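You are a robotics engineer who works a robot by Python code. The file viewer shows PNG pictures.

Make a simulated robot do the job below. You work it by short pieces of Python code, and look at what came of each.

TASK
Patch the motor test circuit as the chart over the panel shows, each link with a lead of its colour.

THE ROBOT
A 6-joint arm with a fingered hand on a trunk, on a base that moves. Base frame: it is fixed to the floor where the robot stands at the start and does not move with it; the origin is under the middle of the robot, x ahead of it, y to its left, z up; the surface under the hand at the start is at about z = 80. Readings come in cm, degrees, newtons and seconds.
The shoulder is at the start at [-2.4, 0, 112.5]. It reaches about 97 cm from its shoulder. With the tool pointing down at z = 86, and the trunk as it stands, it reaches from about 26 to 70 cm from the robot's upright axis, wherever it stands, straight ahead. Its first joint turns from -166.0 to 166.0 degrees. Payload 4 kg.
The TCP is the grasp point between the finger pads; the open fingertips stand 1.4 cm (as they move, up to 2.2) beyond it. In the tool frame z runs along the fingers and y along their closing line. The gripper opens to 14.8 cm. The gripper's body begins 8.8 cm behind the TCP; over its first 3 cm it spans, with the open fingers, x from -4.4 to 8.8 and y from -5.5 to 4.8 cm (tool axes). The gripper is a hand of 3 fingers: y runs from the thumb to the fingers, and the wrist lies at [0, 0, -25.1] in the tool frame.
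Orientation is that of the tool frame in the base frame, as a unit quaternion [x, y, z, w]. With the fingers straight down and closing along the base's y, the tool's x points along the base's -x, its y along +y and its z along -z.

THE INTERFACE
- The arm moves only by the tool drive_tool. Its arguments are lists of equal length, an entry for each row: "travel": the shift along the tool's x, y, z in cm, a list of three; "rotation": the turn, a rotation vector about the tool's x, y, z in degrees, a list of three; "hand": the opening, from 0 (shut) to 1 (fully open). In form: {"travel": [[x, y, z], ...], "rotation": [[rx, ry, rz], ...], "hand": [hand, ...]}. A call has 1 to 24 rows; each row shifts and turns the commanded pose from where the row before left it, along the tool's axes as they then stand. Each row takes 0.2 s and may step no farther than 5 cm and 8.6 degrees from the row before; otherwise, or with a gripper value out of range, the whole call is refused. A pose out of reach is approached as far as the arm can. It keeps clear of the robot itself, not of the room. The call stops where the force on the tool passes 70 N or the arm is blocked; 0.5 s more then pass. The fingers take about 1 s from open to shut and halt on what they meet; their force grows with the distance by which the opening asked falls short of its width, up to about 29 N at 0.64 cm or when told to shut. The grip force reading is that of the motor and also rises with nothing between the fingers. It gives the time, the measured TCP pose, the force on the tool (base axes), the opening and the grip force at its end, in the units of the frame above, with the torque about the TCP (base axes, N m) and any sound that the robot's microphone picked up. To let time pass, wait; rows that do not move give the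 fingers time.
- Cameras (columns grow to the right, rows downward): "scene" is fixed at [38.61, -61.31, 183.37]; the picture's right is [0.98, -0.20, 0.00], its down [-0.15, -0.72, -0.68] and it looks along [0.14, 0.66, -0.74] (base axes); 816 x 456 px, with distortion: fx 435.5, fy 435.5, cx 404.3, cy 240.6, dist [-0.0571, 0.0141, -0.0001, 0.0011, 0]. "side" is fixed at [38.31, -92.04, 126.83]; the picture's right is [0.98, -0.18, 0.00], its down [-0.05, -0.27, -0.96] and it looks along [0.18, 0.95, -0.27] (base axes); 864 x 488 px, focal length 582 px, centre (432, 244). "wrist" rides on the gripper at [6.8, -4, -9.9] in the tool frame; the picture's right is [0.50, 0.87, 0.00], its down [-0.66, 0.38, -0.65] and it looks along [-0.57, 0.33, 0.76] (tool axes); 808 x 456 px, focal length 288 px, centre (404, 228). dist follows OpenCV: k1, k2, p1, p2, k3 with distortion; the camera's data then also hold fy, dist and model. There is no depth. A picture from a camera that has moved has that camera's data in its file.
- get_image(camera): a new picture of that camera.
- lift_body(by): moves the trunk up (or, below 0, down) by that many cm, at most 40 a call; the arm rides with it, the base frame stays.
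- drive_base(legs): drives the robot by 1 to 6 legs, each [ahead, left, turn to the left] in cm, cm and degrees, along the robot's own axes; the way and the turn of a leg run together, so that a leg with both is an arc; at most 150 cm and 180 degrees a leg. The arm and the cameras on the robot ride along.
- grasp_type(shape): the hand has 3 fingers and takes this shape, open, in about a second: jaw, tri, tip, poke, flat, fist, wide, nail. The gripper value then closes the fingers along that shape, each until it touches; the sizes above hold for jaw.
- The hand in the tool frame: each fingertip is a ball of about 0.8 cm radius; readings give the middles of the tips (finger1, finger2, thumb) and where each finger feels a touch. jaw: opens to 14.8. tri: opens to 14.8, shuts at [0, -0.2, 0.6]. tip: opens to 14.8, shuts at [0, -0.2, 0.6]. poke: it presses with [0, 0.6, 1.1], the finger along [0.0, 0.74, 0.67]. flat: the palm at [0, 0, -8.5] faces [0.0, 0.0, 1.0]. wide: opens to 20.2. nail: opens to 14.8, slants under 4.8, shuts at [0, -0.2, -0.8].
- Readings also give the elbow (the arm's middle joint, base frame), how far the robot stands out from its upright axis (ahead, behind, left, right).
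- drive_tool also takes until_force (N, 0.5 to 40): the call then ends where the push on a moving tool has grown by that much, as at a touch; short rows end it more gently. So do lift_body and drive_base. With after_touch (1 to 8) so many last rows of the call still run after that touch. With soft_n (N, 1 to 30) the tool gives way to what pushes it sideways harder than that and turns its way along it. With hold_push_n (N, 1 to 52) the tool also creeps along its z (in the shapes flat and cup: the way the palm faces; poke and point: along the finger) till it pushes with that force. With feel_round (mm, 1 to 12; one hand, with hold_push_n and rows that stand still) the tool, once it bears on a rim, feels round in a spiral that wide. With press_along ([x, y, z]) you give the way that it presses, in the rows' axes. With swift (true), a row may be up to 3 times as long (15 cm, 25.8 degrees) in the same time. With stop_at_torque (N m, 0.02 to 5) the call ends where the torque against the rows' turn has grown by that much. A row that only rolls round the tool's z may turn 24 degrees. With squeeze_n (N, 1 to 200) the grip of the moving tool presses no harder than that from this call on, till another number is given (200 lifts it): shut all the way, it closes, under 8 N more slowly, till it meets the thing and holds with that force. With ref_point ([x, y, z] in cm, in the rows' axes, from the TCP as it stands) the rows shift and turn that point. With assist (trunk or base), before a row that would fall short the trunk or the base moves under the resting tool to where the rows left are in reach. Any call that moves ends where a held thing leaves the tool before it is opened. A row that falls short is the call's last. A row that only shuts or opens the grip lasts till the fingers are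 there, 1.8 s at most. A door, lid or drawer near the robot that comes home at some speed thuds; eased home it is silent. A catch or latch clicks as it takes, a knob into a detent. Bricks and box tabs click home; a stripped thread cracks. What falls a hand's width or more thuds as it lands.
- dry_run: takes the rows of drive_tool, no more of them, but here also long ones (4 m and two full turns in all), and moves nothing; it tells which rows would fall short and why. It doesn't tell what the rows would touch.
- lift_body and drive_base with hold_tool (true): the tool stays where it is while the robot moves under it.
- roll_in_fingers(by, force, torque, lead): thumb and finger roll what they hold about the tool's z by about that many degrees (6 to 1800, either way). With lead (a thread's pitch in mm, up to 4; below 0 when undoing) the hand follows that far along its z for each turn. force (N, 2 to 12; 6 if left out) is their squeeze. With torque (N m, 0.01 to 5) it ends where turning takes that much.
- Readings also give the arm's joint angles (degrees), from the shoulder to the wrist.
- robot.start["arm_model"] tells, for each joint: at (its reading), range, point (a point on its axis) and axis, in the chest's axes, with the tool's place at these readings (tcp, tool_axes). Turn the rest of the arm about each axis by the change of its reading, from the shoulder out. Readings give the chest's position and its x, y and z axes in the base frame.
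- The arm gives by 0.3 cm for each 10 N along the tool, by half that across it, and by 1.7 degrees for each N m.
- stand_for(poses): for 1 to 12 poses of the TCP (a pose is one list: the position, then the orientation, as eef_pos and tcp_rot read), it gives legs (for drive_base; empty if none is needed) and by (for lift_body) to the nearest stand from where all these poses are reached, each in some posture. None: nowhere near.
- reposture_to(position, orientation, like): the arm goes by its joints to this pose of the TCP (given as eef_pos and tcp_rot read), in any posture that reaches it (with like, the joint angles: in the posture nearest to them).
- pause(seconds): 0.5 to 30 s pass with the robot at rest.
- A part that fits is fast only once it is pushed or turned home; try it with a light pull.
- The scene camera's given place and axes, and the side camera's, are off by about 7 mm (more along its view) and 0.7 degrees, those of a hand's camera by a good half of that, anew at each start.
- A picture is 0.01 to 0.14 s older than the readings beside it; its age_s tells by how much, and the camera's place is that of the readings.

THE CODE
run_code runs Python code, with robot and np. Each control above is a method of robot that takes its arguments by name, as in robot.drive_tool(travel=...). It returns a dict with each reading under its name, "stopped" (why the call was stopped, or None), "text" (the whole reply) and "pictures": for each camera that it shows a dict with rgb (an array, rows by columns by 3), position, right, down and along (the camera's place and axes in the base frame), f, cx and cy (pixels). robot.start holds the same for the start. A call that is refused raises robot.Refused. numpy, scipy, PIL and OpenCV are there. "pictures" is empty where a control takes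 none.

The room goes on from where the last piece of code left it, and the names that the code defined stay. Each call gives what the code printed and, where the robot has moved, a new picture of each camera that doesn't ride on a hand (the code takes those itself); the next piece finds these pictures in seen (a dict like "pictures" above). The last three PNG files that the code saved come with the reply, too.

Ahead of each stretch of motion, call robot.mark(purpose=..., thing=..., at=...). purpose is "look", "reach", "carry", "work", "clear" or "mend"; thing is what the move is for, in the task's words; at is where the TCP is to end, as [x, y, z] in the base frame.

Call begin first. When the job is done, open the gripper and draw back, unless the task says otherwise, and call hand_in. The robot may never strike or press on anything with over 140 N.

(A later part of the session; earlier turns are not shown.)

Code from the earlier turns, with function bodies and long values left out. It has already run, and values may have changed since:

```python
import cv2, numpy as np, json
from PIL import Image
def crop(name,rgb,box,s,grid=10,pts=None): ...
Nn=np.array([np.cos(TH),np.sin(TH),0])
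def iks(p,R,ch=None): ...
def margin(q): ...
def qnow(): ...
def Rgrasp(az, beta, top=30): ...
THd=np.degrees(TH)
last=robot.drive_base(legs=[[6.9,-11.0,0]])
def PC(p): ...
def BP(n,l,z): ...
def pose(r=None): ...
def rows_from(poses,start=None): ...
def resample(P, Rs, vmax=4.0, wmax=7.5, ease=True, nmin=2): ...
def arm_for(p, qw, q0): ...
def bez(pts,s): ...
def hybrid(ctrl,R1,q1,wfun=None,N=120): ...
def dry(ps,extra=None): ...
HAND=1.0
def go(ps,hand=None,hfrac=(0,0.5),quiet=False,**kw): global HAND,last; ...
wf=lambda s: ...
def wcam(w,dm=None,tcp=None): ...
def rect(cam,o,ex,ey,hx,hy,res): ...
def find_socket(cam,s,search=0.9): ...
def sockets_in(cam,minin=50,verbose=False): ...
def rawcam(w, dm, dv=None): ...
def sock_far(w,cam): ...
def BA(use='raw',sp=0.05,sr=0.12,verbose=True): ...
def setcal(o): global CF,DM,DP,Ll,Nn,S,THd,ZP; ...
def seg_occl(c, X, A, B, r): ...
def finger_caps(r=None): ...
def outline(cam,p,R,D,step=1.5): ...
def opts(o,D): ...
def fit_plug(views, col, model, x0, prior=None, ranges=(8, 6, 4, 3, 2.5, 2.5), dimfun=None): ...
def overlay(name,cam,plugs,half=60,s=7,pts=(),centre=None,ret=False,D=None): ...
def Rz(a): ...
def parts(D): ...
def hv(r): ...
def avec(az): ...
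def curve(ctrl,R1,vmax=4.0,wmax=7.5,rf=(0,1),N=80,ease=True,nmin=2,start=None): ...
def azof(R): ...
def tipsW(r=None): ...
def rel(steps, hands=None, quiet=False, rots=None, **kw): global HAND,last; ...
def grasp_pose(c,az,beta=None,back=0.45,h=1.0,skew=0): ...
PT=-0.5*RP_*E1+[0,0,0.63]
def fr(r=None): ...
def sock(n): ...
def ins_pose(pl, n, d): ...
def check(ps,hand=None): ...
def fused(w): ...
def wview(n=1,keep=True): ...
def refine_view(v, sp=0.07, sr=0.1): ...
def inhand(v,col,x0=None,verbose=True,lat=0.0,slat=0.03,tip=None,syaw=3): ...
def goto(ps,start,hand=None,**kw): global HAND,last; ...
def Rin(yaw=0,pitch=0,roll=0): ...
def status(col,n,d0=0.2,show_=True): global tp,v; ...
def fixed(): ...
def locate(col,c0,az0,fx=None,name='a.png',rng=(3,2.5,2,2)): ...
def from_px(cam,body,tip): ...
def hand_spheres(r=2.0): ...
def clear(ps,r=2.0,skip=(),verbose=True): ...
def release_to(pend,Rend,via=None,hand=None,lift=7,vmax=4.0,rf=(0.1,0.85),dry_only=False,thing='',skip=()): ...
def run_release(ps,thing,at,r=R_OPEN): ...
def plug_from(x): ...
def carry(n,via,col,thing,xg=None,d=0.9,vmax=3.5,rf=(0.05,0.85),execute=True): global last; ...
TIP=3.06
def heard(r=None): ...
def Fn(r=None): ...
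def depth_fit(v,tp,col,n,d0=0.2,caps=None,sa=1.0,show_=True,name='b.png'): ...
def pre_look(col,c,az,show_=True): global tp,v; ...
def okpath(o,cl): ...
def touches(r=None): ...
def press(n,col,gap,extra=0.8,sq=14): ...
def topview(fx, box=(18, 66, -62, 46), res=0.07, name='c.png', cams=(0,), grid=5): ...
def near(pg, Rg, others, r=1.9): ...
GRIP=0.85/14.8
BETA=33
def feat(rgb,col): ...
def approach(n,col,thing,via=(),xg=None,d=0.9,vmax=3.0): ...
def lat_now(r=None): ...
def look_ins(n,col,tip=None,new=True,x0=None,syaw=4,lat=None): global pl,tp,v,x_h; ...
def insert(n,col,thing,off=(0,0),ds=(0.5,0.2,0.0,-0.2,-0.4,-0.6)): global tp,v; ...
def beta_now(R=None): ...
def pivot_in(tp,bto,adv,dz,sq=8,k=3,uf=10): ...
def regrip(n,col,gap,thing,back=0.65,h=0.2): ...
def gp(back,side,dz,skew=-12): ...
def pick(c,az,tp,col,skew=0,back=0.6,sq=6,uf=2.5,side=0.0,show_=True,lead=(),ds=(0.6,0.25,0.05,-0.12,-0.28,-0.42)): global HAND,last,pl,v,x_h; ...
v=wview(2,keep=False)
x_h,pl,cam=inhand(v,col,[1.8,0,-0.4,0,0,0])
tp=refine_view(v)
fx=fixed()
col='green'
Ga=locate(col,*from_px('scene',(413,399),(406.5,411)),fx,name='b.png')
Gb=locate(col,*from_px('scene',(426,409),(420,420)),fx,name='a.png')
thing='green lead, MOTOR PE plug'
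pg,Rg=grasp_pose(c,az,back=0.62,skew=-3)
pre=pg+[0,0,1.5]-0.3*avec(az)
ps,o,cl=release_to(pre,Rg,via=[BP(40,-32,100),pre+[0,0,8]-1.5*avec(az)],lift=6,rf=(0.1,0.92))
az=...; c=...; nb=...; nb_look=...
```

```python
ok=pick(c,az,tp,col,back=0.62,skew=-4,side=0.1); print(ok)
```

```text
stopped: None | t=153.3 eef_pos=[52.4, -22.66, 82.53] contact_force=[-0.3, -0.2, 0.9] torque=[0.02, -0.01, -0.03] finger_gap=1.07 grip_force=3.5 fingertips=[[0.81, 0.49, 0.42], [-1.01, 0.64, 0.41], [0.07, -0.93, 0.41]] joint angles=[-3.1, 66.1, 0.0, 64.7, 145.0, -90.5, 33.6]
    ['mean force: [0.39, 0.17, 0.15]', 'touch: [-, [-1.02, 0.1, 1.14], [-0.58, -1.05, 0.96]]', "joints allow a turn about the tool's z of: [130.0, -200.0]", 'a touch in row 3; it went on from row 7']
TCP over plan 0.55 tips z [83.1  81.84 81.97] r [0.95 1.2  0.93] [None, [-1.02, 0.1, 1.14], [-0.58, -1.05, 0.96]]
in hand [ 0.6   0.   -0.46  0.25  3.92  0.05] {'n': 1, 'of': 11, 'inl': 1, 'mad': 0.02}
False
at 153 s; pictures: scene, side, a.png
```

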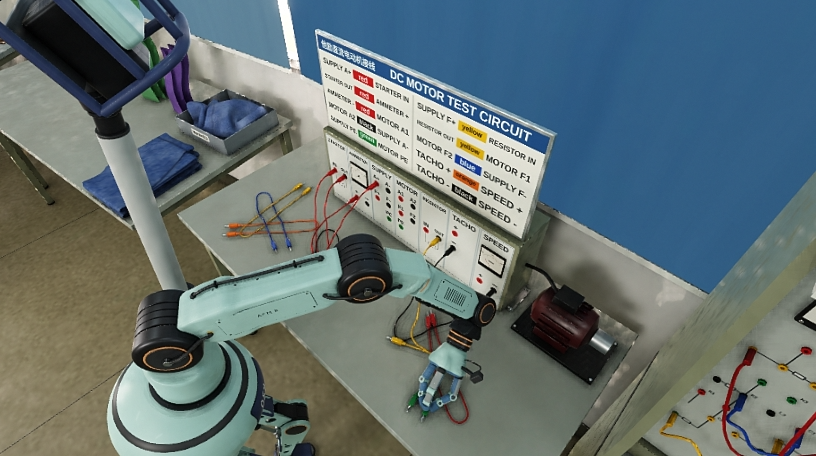

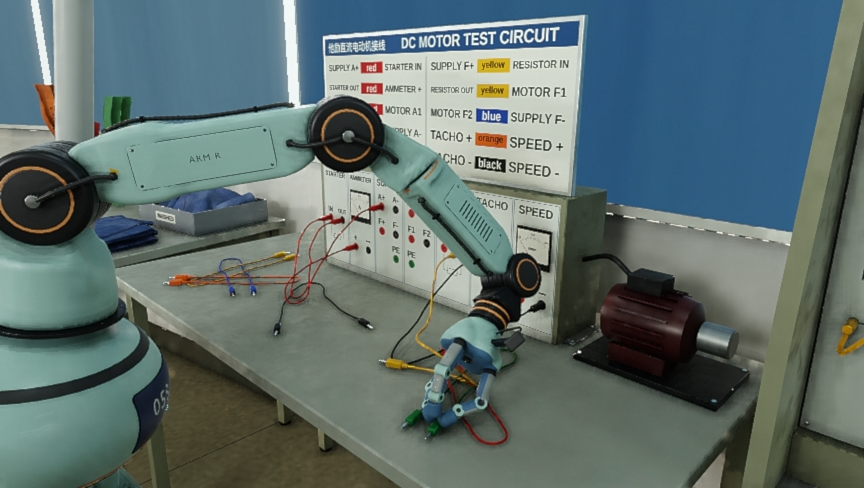

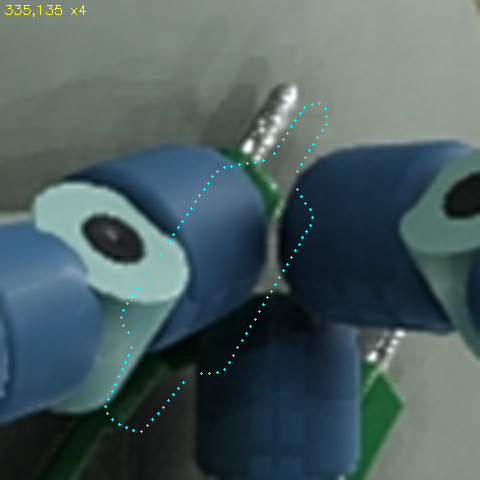

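```python
robot.mark(purpose='mend',thing=thing,at=grasp_pose(c,az,back=0.62)[0].tolist())
rel([[0,0,0.25],[0,0,0.1]],[hv(1.7),hv(1.95)])
c,az=pre_look(col,c,az)
nb=nb_look(col,nb)
fx=fixed(); crop('a.png',fx[1]['rgb'],(390,380,490,450),9)
print('pinch in plug frame',(tp[0]+tp[1]@PT-c)@Rz(az), 'tips',(tp[0]+np.array(last['fingertips'])@tp[1].T-c)@Rz(az))
```

```text
stopped: None | t=154.1 eef_pos=[52.37, -22.68, 82.94] contact_force=[0.3, 0.3, 0.3] torque=[0.01, -0.01, -0.02] finger_gap=2.4 grip_force=0.0 fingertips=[[1.72, 1.06, 0.68], [-1.72, 1.03, 0.63], [-0.07, -2.0, 0.61]] joint angles=[-3.1, 65.7, 0.0, 64.9, 145.0, -90.6, 33.5]
    ["joints allow a turn about the tool's z of: [130.0, -200.0]"]
wrist fit [  51.8   -23.26 -126.93] {'n': 72, 'of': 73, 'inl': 68, 'mad': 0.27} moved by [-0.02 -0.12] 3.5
nb [  49.29  -20.48 -134.52] {'n': 14, 'of': 14, 'inl': 14, 'mad': 0.09} in own frame [-0.71 -3.68  0.  ] -7.591147776670439
pinch in plug frame [-0.71  0.09  1.37] tips [[ 0.83 -0.17  3.68]
 [-1.05 -1.63  1.19]
 [-0.67  1.8   1.13]]
at 154 s; pictures: scene, side, b.png, a.png
```

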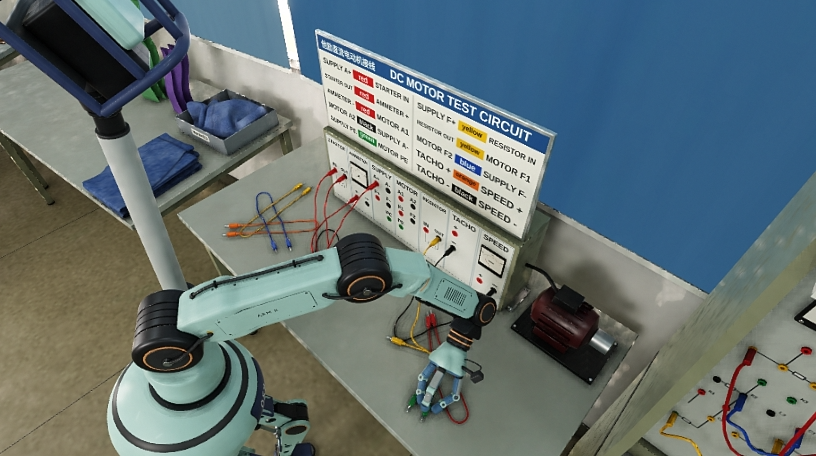

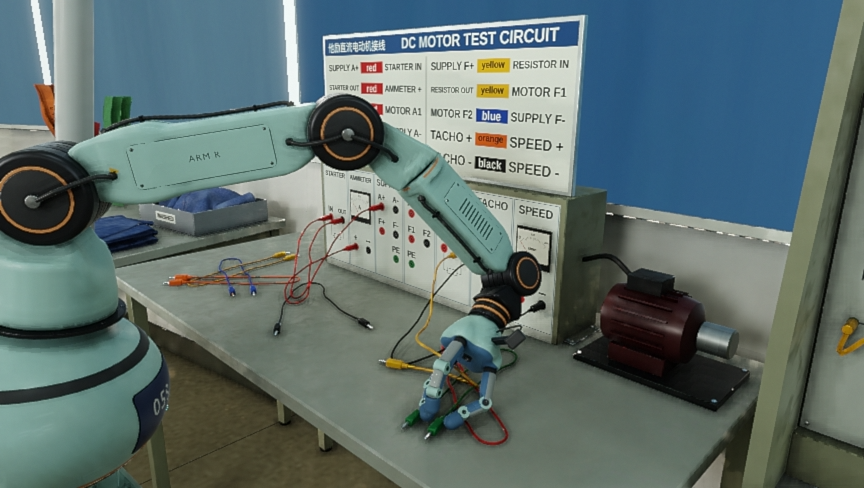

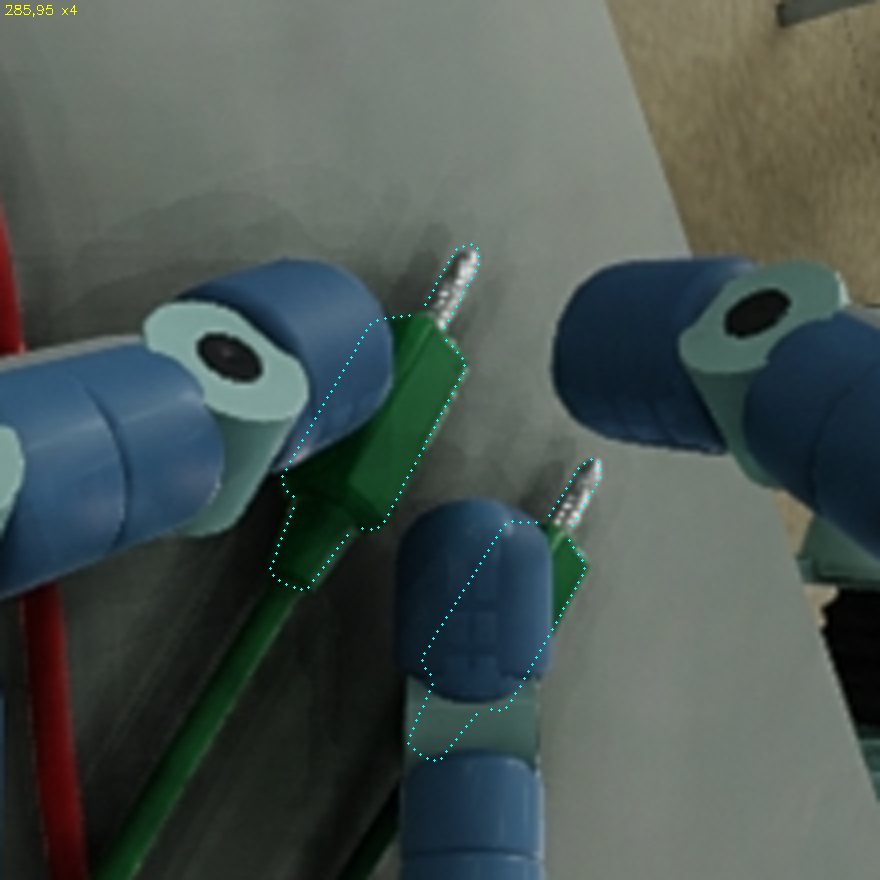

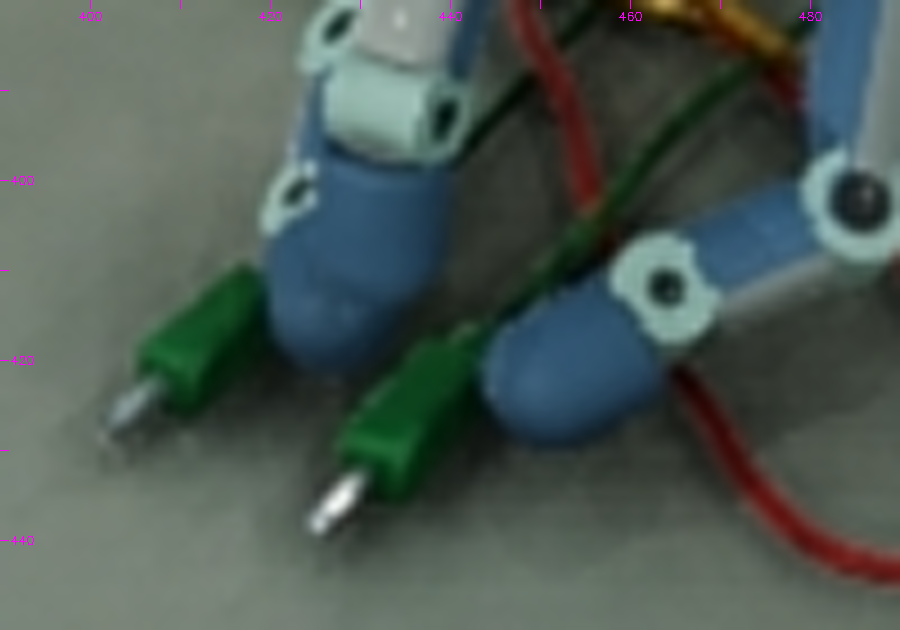

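```python
def pick2(c,az,tp,col,skew=-12,back=0.62,side=0.05,r=1.8,sq=6,uf=2.5,lead=(),ds=(0.6,0.25,0.05,-0.12,-0.28,-0.42),skew2=0):
    global v,x_h,pl,last,HAND
    pg,Rg=grasp_pose(c,az,back=back,skew=skew); pg=pg+side*avec(az+90)
    k=0.5*np.cos(np.radians(BETA)); zt=k*(r-1.53)-0.03; drop=k*(r-1.55)+0.08
    ps=list(lead)+[(pg+[0,0,zt+d],Rg) for d in ds]
    goto(ps,tp,hand=[hv(r)]*len(ps),until_force=uf)
    over=pose()[0][2]-pg[2]-zt; print('over expected touch',round(over,2),'touch',last.get('touch'),'F',last['contact_force'])
    if over>0.15: return False
    p1,R1=pose(); pw=p1+R1@PT; ps=[]; n=int(np.ceil(abs(skew2-skew)/7))
    for i in range(1,n+1):
        R=Rz((skew2-skew)*i/n)@R1; ps.append((pw-side*avec(az+90)*i/n+[0,0,0.12]-R@PT,R))
    pe,R=ps[-1] if ps else (p1+[0,0,0.12],R1); ps+=[(pe-[0,0,drop+0.12],R)]*3
    goto(ps,(p1,R1),hand=[hv(r)]*n+[GRIP]*3,squeeze_n=sq)
    print('TCP over plan',round(pose()[0][2]-pg[2],2),'tips z',tipsW()[:,2],'r',fr()[0],last.get('touch'))
    v=wview(1,keep=False); x_h,pl,cam=inhand(v,col,[back,0,-0.3,-skew2,0,0])
    overlay('a.png',cam,[pl],half=60,s=4,centre=(395,195))
    t=touches(); return t[1] and t[2] and pose()[0][2]-pg[2]<0.2 and fr()[0][1:].sum()>2.45
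p_,R_=gp(0.62,0.05,0.1,-13); print(near(p_,R_,[(c,az),nb],r=1.8))
ok=pick2(c,az,tp,col,skew=-13,lead=[gp(0.62,0.05,0.95,-13)],ds=(0.55,0.25,0.05,-0.12,-0.28,-0.42)); print(ok)
```

```text
[(np.float64(0.02), 10), (np.float64(0.29), 12)]
stopped: stopped in row 6: the force on the tool changed by as much as was asked; the commanded pose now lies on the row's line, as far along as the tool got | t=156.0 eef_pos=[52.21, -22.72, 81.97] contact_force=[-0.2, -0.6, 0.1] torque=[-0.01, 0.0, -0.01] finger_gap=2.21 grip_force=0.1 fingertips=[[1.53, 0.96, 0.53], [-1.57, 0.92, 0.61], [0.04, -1.86, 0.55]] joint angles=[-1.7, 68.7, 0.0, 59.6, 148.3, -94.1, 34.5]
    ["joints allow a turn about the tool's z of: [130.0, -200.0]", "stopped in row 6: the force on the tool changed by as much as was asked; the commanded pose now lies on the row's line, as far along as the tool got"]
over expected touch -0.1 touch None F [-0.2, -0.6, 0.1]
stopped: None | t=157.5 eef_pos=[52.29, -22.75, 81.89] contact_force=[0.4, 0.3, -1.1] torque=[0.0, 0.01, -0.02] finger_gap=1.45 grip_force=6.2 fingertips=[[0.53, 0.29, 0.22], [-1.01, 0.75, 0.49], [-0.04, -1.37, 0.46]] joint angles=[-4.8, 64.3, 0.0, 70.7, 140.4, -85.1, 33.3]
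    ['mean force: [0.06, 0.16, 0.58]', 'touch: [-, [-0.71, 0.32, 0.44], [-0.22, -0.81, 0.48]]', "joints allow a turn about the tool's z of: [130.0, -200.0]"]
TCP over plan -0.09 tips z [82.28 81.2  81.04] r [0.6  1.26 1.37] [None, [-0.71, 0.32, 0.44], [-0.22, -0.81, 0.48]]
in hand [ 0.72 -0.   -0.26  0.44  3.51 -6.97] {'n': 24, 'of': 27, 'inl': 23, 'mad': 0.13}
True
at 157 s; pictures: scene, side, a.png
```

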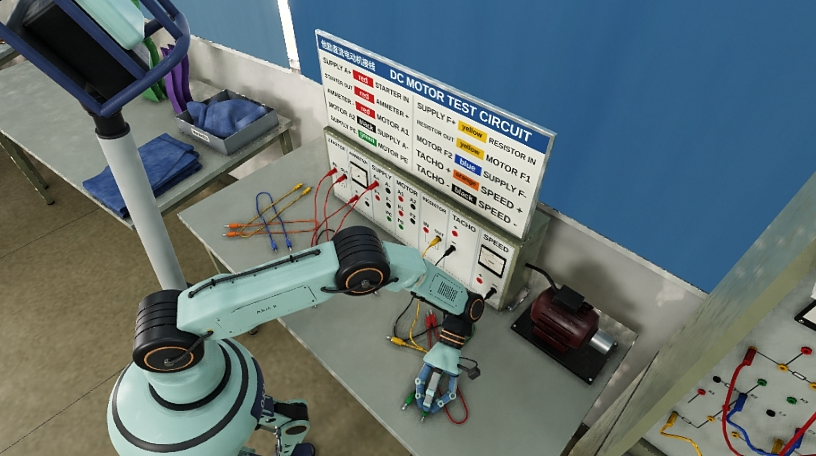

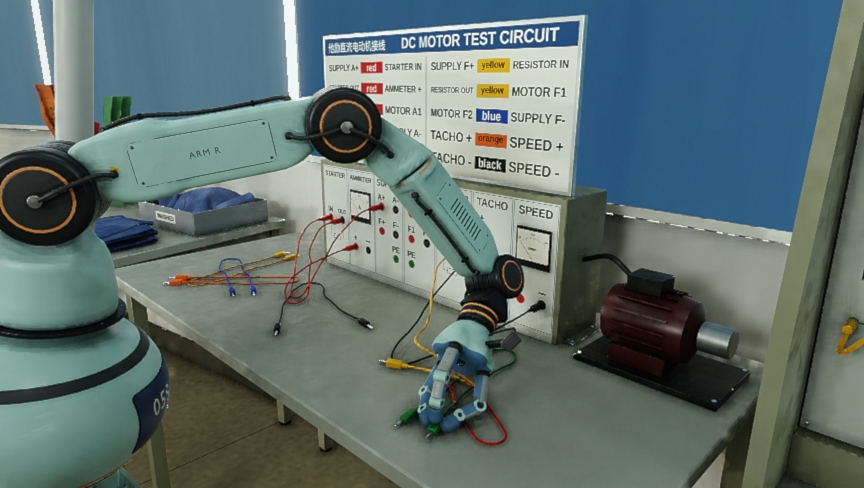

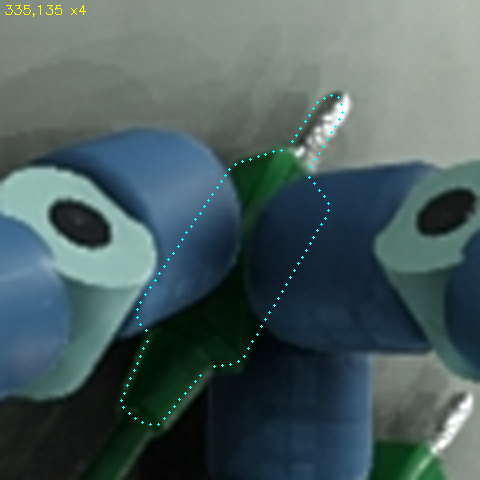

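```python
p,R=pose(); plx=plug_from([x_h[0],0,-0.25,1,-4,0]); pi_,Ri=ins_pose(plx,'MPE',0.9)
ps=[(p+[0,0,0.8],R)]; ps+=curve([p+[0,0,10],BP(29,-40,94),BP(34,-18,95),BP(44,-3,93),pi_-6*Nn+[0,0,1.5],pi_],Ri,vmax=3,rf=(0.03,0.8),start=ps[0])
o=check(ps); cl=clear(ps[1:],r=1.4)
X=BP(42,-45.5,80.5)
for i,(a,b) in enumerate(ps): print(i,PC(a).round(1),round((np.degrees(np.arctan2(b[1,2],b[0,2]))-THd+180)%360-180),o[i,:6].round(),round(np.linalg.norm(a-X),1))
```

```text
rows 27 end [-41.  41. 118.  14. -39.  49.] max err 0.01 min margin 6.0 min|j6| 39.0 max step 12.0
clearance {'panel': 2.5, 'table': 2.5, 'plugs': 4.1} {'panel': (25, np.int64(0)), 'table': (0, np.int64(10)), 'plugs': (25, ('A+', 35))}
0 [ 30.2 -48.4  82.7] -161 [ -5.  63.  72. 140. -85.  33.] 12.4
1 [ 30.2 -48.3  84.3] -160 [ -5.  61.  74. 140. -85.  33.] 12.7
2 [ 30.1 -47.7  86.1] -153 [ -7.  56.  82. 135. -81.  32.] 13.3
3 [ 30.1 -46.9  87.5] -146 [ -9.  52.  89. 131. -77.  32.] 13.8
4 [ 30.2 -45.7  88.7] -139 [-12.  48.  97. 126. -73.  33.] 14.4
5 [ 30.3 -44.2  89.7] -131 [-15.  44. 104. 122. -70.  35.] 14.9
6 [ 30.5 -42.4  90.6] -124 [-18.  41. 110. 117. -67.  36.] 15.6
7 [ 30.9 -40.3  91.3] -117 [-21.  38. 116. 112. -65.  38.] 16.4
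8 [ 31.4 -37.9  91.9] -109 [-25.  35. 121. 108. -63.  40.] 17.3
9 [ 32.  -35.4  92.4] -102 [-29.  33. 126. 104. -62.  42.] 18.5
10 [ 32.7 -32.7  92.7] -94 [-33.  31. 130. 100. -61.  44.] 20.0
11 [ 33.6 -30.   93. ] -87 [-38.  30. 133.  96. -61.  46.] 21.6
12 [ 34.6 -27.2  93.1] -80 [-42.  29. 136.  92. -60.  47.] 23.5
13 [ 35.7 -24.4  93.2] -72 [-46.  29. 138.  88. -60.  48.] 25.4
14 [ 37.  -21.7  93.2] -65 [-49.  29. 139.  84. -59.  49.] 27.4
15 [ 38.4 -19.2  93.1] -57 [-52.  29. 140.  79. -59.  49.] 29.4
16 [ 39.9 -16.7  92.9] -50 [-53.  29. 141.  73. -58.  49.] 31.4
17 [ 41.5 -14.5  92.7] -42 [-54.  29. 141.  66. -57.  49.] 33.3
18 [ 43.2 -12.6  92.4] -34 [-53.  30. 141.  58. -56.  49.] 35.0
19 [ 45.  -10.9  92. ] -27 [-52.  30. 140.  49. -54.  50.] 36.6
20 [46.7 -9.5 91.6] -19 [-50.  31. 139.  39. -53.  50.] 38.0
21 [48.5 -8.4 91.2] -11 [-47.  32. 138.  29. -51.  50.] 39.2
22 [50.3 -7.5 90.7] -4 [-43.  32. 136.  17. -48.  51.] 40.2
23 [52.8 -6.8 90.1] -1 [-42.  34. 131.  13. -46.  51.] 41.3
24 [55.7 -6.6 89.3] -1 [-42.  37. 126.  14. -43.  50.] 42.2
25 [58.6 -6.7 88.5] -1 [-41.  40. 120.  14. -40.  50.] 43.0
26 [59.9 -6.7 88.1] -1 [-41.  41. 118.  14. -39.  49.] 43.4
at 157 s; pictures: none, as the robot has not moved
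```

```python
print(dry(ps[:20]))
robot.mark(purpose='carry',thing=thing,at=pi_.tolist())
go(ps[:20]); print(fr())
fx=fixed(); topview(fx,box=(22,66,-62,-4),res=0.06,cams=(0,)); crop('a.png',fx[1]['rgb'],(330,230,540,460),4)
```

```text
every row is in reach
stopped: None | t=162.0 eef_pos=[43.21, 16.67, 91.89] contact_force=[0.8, 0.1, -0.8] torque=[0.01, -0.04, 0.02] finger_gap=1.35 grip_force=6.4 fingertips=[[0.32, 0.1, 0.11], [-1.1, 0.68, 0.47], [-0.04, -1.37, 0.46]] joint angles=[-52.2, 30.5, 0.0, 139.9, 49.8, -54.6, 49.3]
    ['touch: [-, [-0.88, 0.23, 0.51], [-0.36, -0.87, 0.51]]', "joints allow a turn about the tool's z of: [120.0, -220.0]"]
(array([0.34, 1.29, 1.37]), array([0.11, 0.47, 0.46]))
at 162 s; pictures: scene, side, c.png, a.png
```

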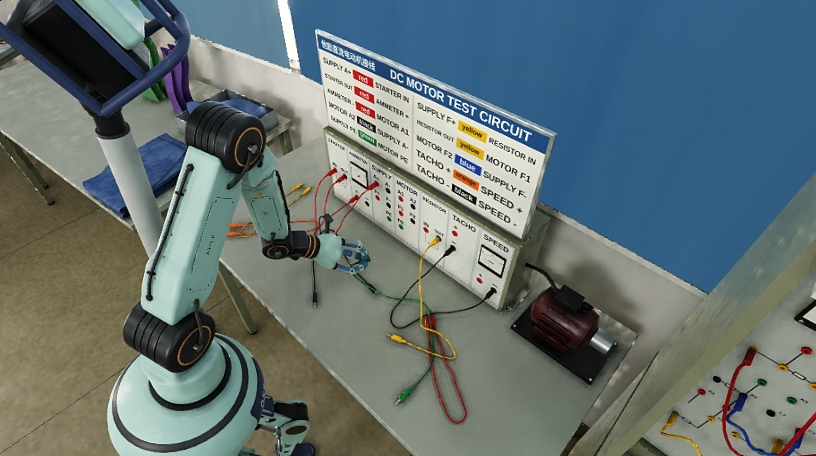

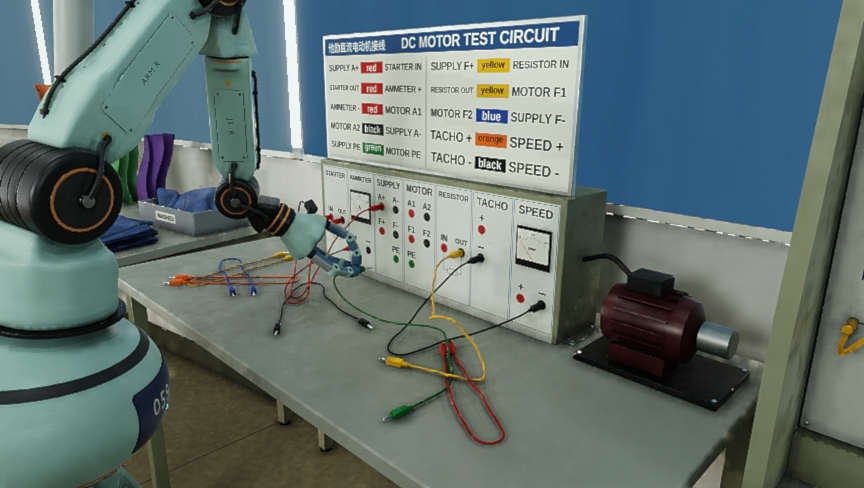

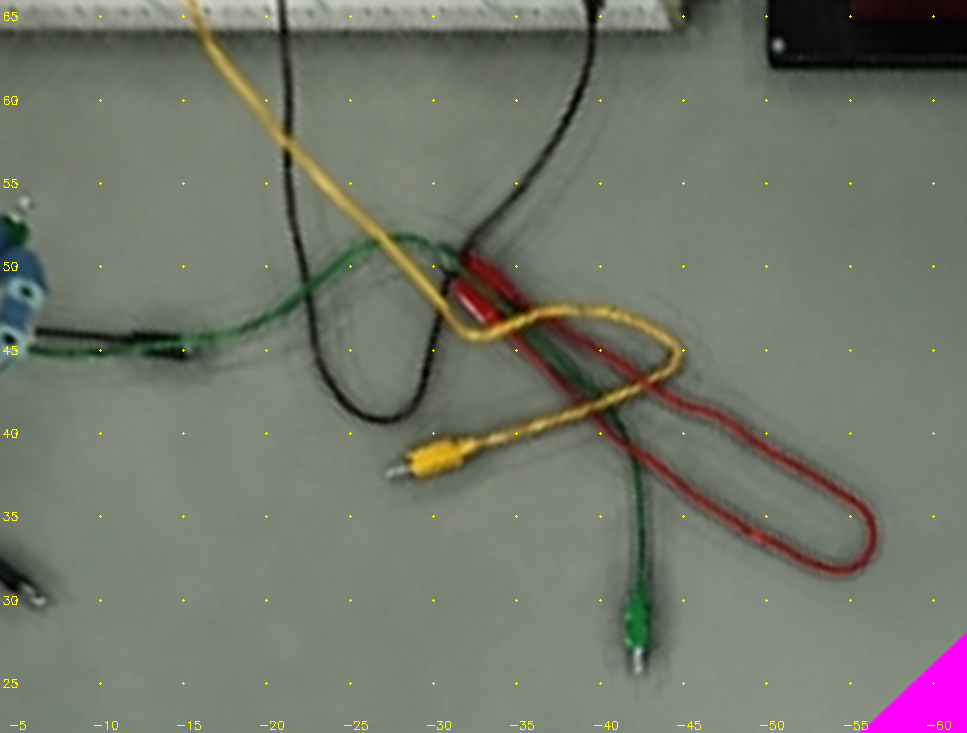

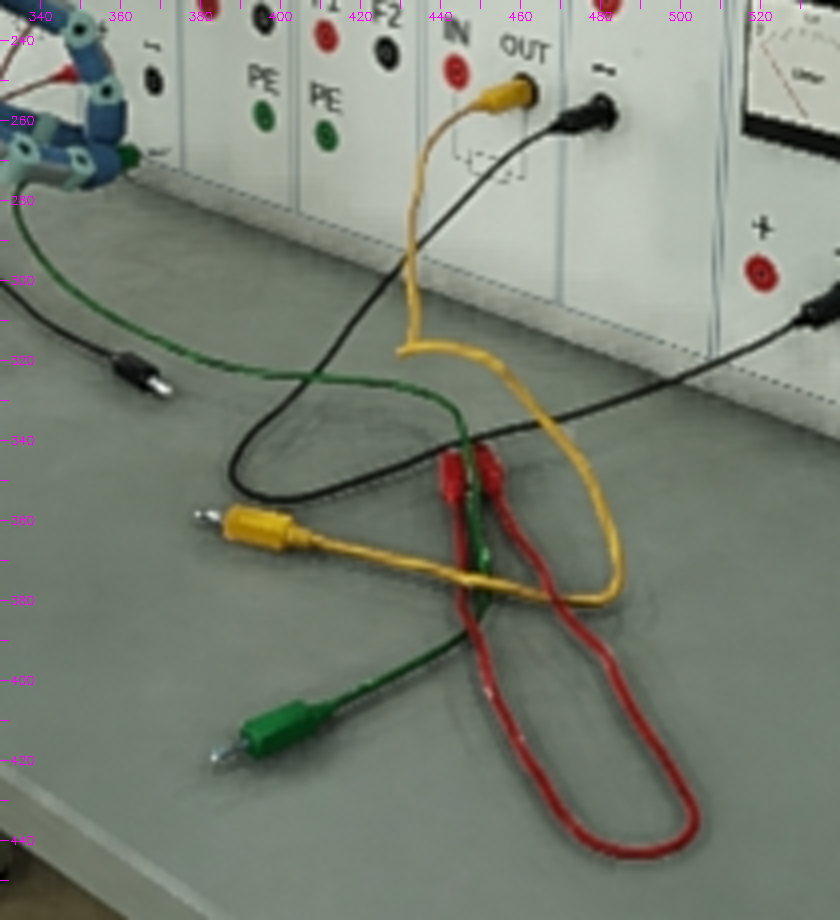

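```python
v=wview(1,keep=False); x_,pl_,cam=inhand(v,col,[0.8,0,-0.4,0,0,0]); overlay('a.png',cam,[pl_],half=60,s=5,centre=(395,195))
if x_[0]<1.1 and abs(x_[4])<15:
    x_h=x_
    if approach('MPE',col,thing,xg=[x_[0],0,x_[2],0,x_[4],0]): look_ins('MPE',col,x0=x_)
```

```text
in hand [  0.7   -0.    -0.36   1.26  -9.13 -16.12] {'n': 24, 'of': 31, 'inl': 20, 'mad': 0.26}
rows 7 end [-40.  39. 115.  15. -29.  47.] max err 0.01 min margin 9.0 min|j6| 29.0 max step 10.0
clearance {'panel': 2.3, 'table': 6.5, 'plugs': 3.2} {'panel': (6, np.int64(0)), 'table': (6, np.int64(10)), 'plugs': (6, ('A+', 35))}
stopped: None | t=163.8 eef_pos=[53.33, 28.46, 88.69] contact_force=[0.3, 1.0, -0.1] torque=[0.02, -0.02, -0.03] finger_gap=1.41 grip_force=5.8 fingertips=[[0.32, 0.1, 0.11], [-1.1, 0.68, 0.47], [0.04, -1.37, 0.48]] joint angles=[-40.2, 38.8, 0.0, 115.5, 15.1, -29.2, 46.7]
    ['touch: [-, [-0.94, 0.26, 0.43], [-0.3, -0.89, 0.57]]', "joints allow a turn about the tool's z of: [120.0, -220.0]"]
(array([0.34, 1.29, 1.37]), array([0.11, 0.47, 0.48]))
['SPE', 'A1', 'A2', 'F1', 'F2', 'MPE', 'T+']
view shift [-0.02  0.01 -0.08 -0.14  0.01  0.03] res px 0.3
lat 0.02 in hand [ 0.72  0.04 -0.19  2.03 -6.97 -0.22] axis height at pinch -0.28 {'n': 25, 'of': 33, 'inl': 25, 'mad': 0.04}
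tip - socket (n,l,z) [-0.86  0.15  0.43] axis [ 1.    0.04 -0.03] tip px [426.86 156.62]
at 164 s; pictures: scene, side, a.png, b.png
```

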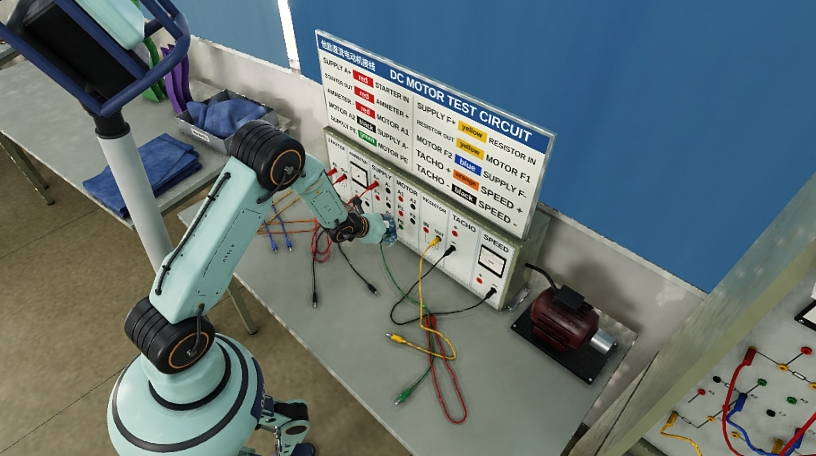

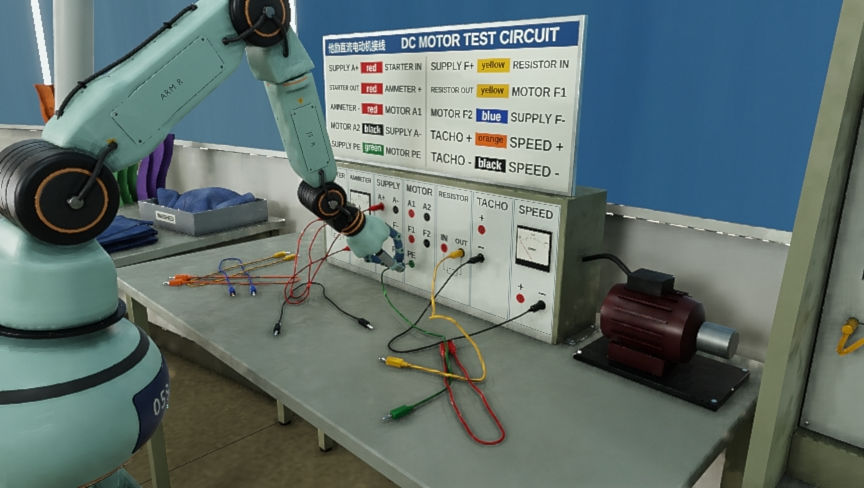

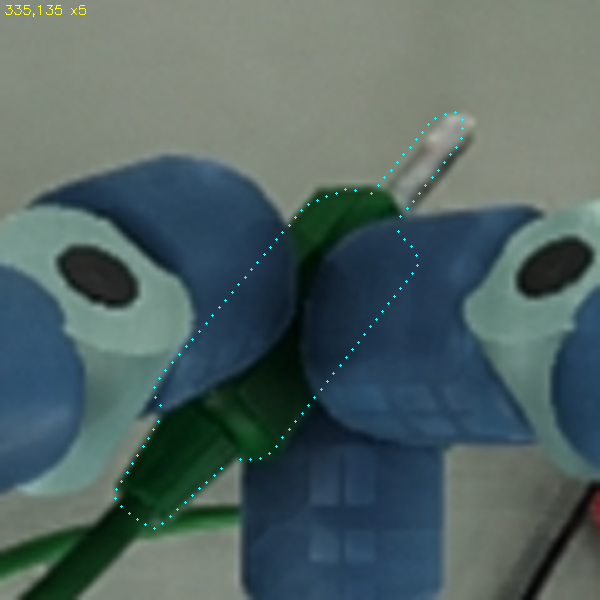

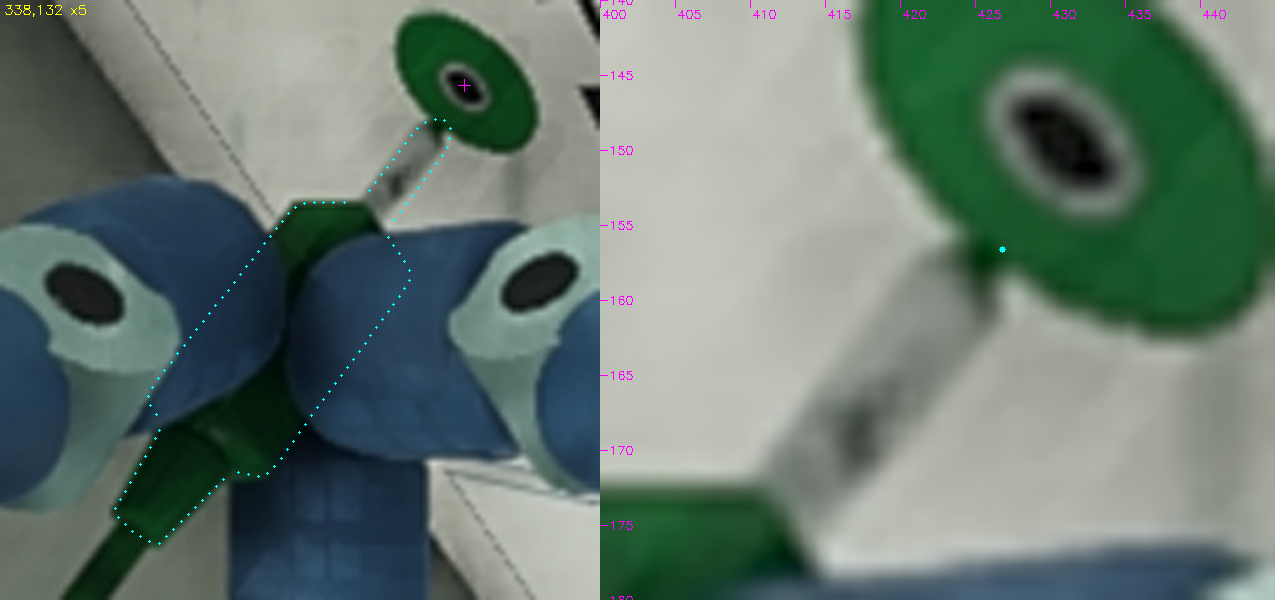

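```python
look_ins('MPE',col,tip=(425.9,156.1),new=False,x0=x_h)
ok,x=insert('MPE',col,thing)
if ok: press('MPE',col,x[0])
```

```text
lat 0.02 in hand [ 0.72  0.05 -0.23  2.63 -6.91 -0.77] axis height at pinch -0.31 {'n': 26, 'of': 33, 'inl': 26, 'mad': 0.1}
tip - socket (n,l,z) [-0.87  0.18  0.4 ] axis [ 1.    0.05 -0.04] tip px [426.01 156.26]
stopped: stopped in row 6: the force on the tool changed by as much as was asked; the commanded pose now lies on the row's line, as far along as the tool got | t=165.5 eef_pos=[54.06, 28.87, 88.1] contact_force=[-0.2, -1.3, 0.2] torque=[0.01, 0.02, 0.02] finger_gap=1.45 grip_force=6.0 fingertips=[[0.32, 0.1, 0.11], [-1.25, 0.71, 0.45], [0.03, -1.34, 0.47]] joint angles=[-41.0, 40.9, 0.0, 114.3, 18.1, -32.8, 46.7]
    ['touch: [-, [-0.9, 0.15, 0.49], [-0.29, -0.76, 0.5]]', "joints allow a turn about the tool's z of: [120.0, -220.0]", "stopped in row 6: the force on the tool changed by as much as was asked; the commanded pose now lies on the row's line, as far along as the tool got"]
view shift [ 0.01  0.03 -0.03  0.02  0.05  0.04] res px 0.3
gap, yaw, pitch, roll, dl, dz [ 1.13  1.45  0.73 -1.23 -0.01  0.  ] {'n': 9, 'of': 43, 'inl': 8, 'mad': 0.15}
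by the hole: centre [ 1.19  0.02 -0.09] axis at pinch (left,up) [-0.06 -0.22] yaw,pitch [ 4. -6.] lat reading -0.01
entered [-0.9  -0.96  0.2 ]
stopped: None | t=169.1 eef_pos=[55.39, 29.83, 88.1] contact_force=[-2.5, -0.9, 0.4] torque=[-0.06, 0.05, -0.02] finger_gap=1.16 grip_force=14.4 fingertips=[[0.08, 0.05, 0.01], [-1.1, 0.67, 0.56], [0.0, -1.35, 0.48]] joint angles=[-40.8, 42.0, 0.0, 110.8, 19.5, -30.4, 44.7]
    ['touch: [[-0.5, -0.19, -0.01], [-0.83, 0.22, 0.47], [-0.33, -0.81, 0.52]]', "joints allow a turn about the tool's z of: [120.0, -210.0]"]
push [-2.57  0.68  0.4 ] snap False
view shift [-0.04  0.01  0.03  0.06  0.01 -0.01] res px 0.12
TCP-socket [-2.   -0.11  1.3 ] F(n,l,z) [-2.57  0.68  0.4 ] r [0.09 1.29 1.35]
gap, yaw, pitch, roll, dl, dz [-0.37  0.76  0.07 12.09  0.03 -0.01] {'n': 15, 'of': 43, 'inl': 13, 'mad': 0.5}
at 169 s; pictures: scene, side, b.png
```

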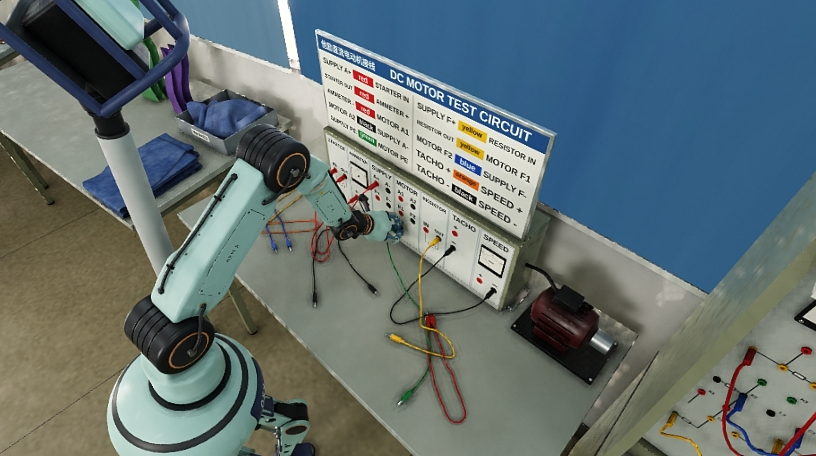

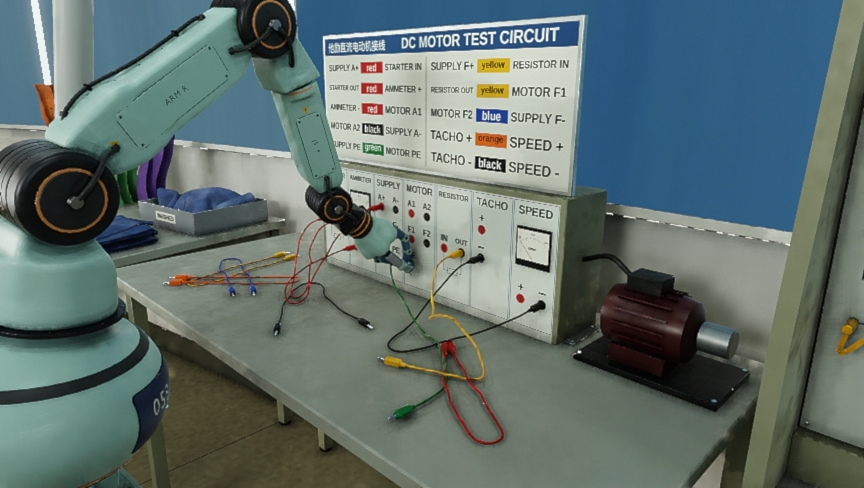

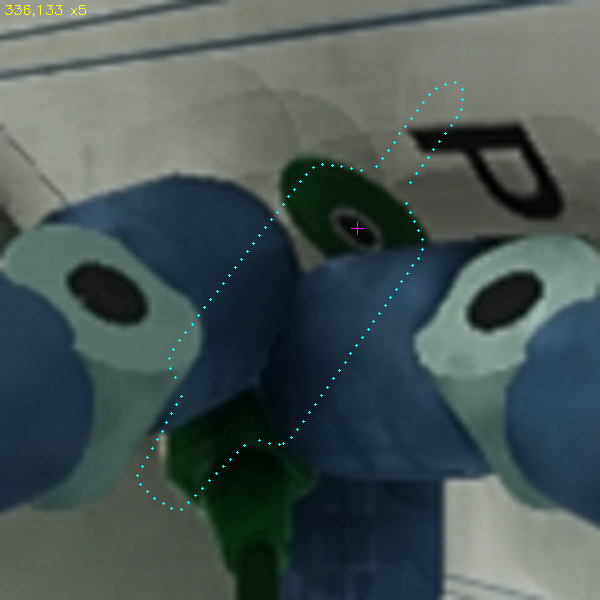

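```python
v=wview(2,keep=False); cam=wcam(v,tcp=(np.zeros(3),np.eye(3)))
caps=finger_caps(dict(eef_pos=[0,0,0],tcp_rot=[0,0,0,1],fingertips=last['fingertips']))
res_=[]
for p0_ in (25,40,55,70):
  for xx in (0.0,0.5):
    x0=np.array([xx*np.cos(np.radians(p0_)),0,-xx*np.sin(np.radians(p0_))-0.2,0,p0_,0])
    x,info=fit_plug([(cam,caps)],col,plug_from,x0,prior=lambda x:(x-x0)/np.array([1,0.05,1,4,20,5])*0.5,ranges=(9,7,5,4,3,2.5)); print(x,info); res_.append((info['inl'],x))
x_=max(res_,key=lambda a:a[0])[1]; pl_=plug_from(x_)
overlay('a.png',cam,[pl_],half=90,s=5,centre=(395,215))
print('tip-socket',PC(tp[0]+tp[1]@(pl_[0]+TIP*pl_[1][:,0])-sock('MPE')))
fx=fixed(); crop('b.png',fx[1]['rgb'],(370,235,440,300),12); crop('c.png',fx[0]['rgb'],(365,210,425,265),12)
```

```text
[-0.07 -0.01 -0.79 10.74 43.11  2.09] {'n': 25, 'of': 29, 'inl': 25, 'mad': 0.26}
[ 0.6   0.01 -0.6  13.31 22.48  0.09] {'n': 21, 'of': 32, 'inl': 14, 'mad': 0.45}
[-0.08 -0.01 -0.77 10.08 43.13  2.35] {'n': 24, 'of': 28, 'inl': 24, 'mad': 0.21}
[-0.   -0.   -0.89 14.57 42.   -1.38] {'n': 23, 'of': 27, 'inl': 23, 'mad': 0.19}
[ 0.   0.  -0.2  0.  55.   0. ] {'n': 0, 'of': 15, 'inl': 0, 'mad': nan}
[ 0.29  0.   -0.61  0.   55.    0.  ] {'n': 0, 'of': 8, 'inl': 0, 'mad': nan}
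[ 0.   0.  -0.2  0.  70.   0. ] {'n': 0, 'of': 2, 'inl': 0, 'mad': nan}
[ 0.17  0.   -0.67  0.   70.    0.  ] {'n': 0, 'of': 3, 'inl': 0, 'mad': nan}
tip-socket [-0.24  0.22 -2.81]
at 174 s; pictures: a.png, b.png, c.png
```

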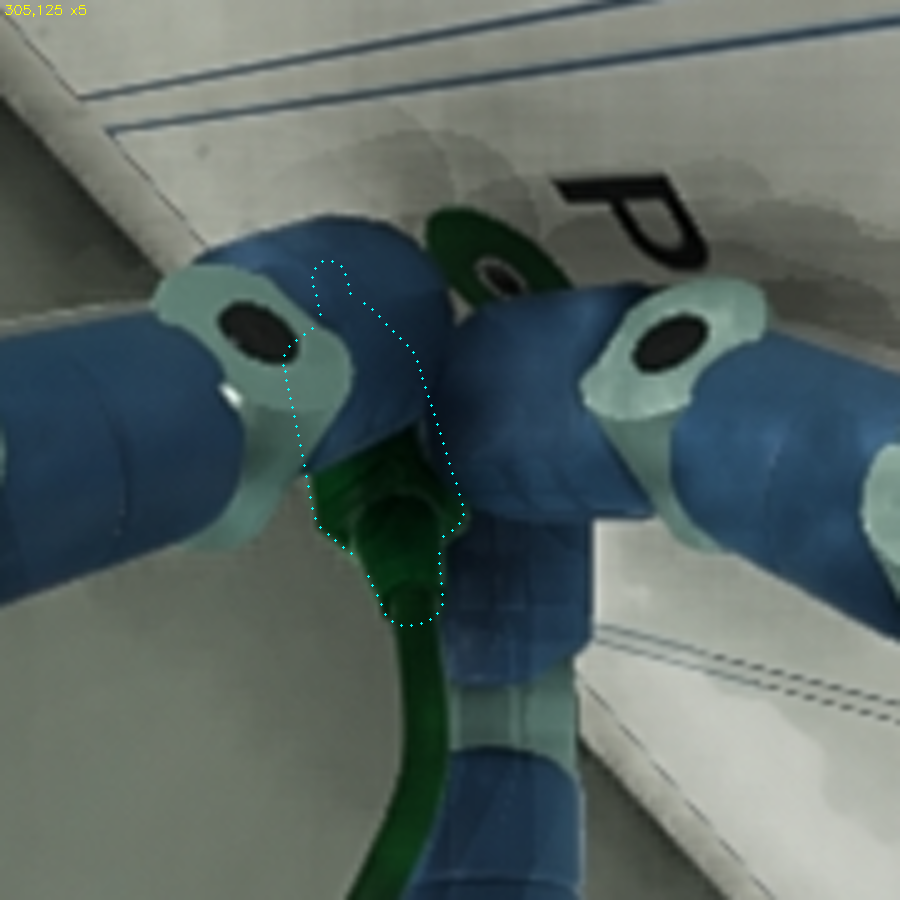

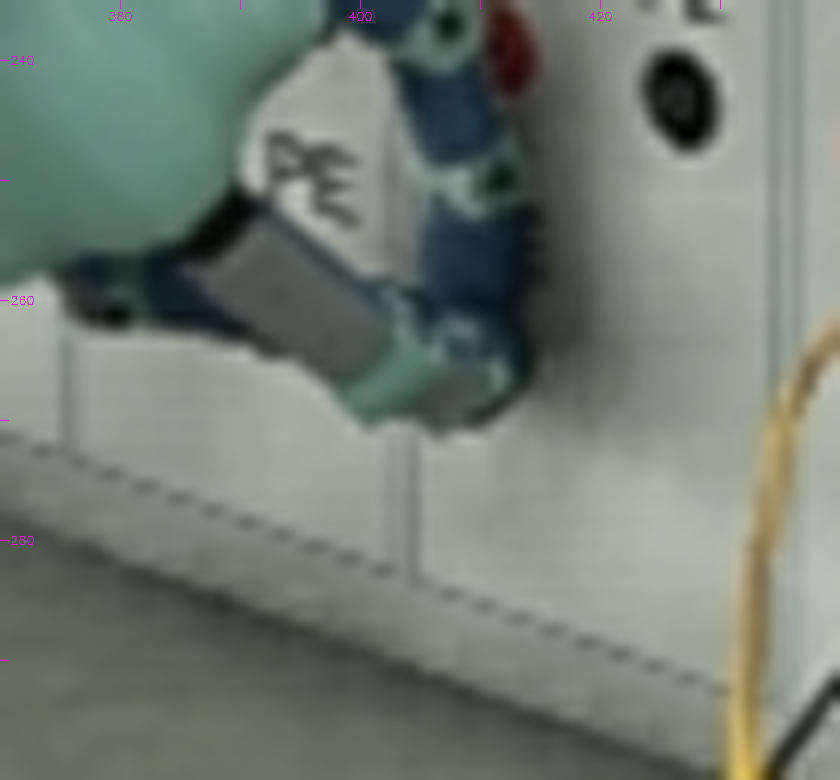

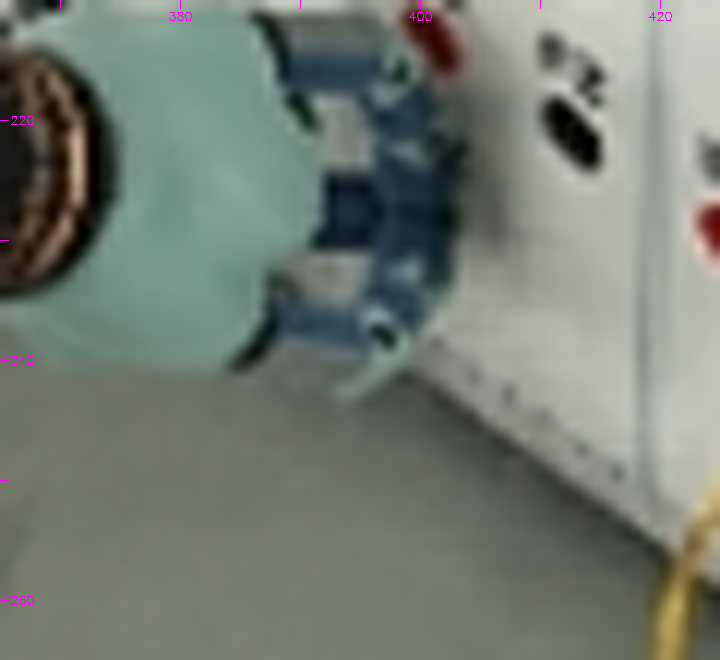

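```python
fx=fixed(); topview(fx,box=(22,66,-52,16),res=0.06,cams=(0,)); crop('a.png',fx[1]['rgb'],(330,230,540,440),5)
v=wview(2,keep=False); Image.fromarray(v['rgb']).save('b.png')
```

```text
at 174 s; pictures: c.png, a.png, b.png
```

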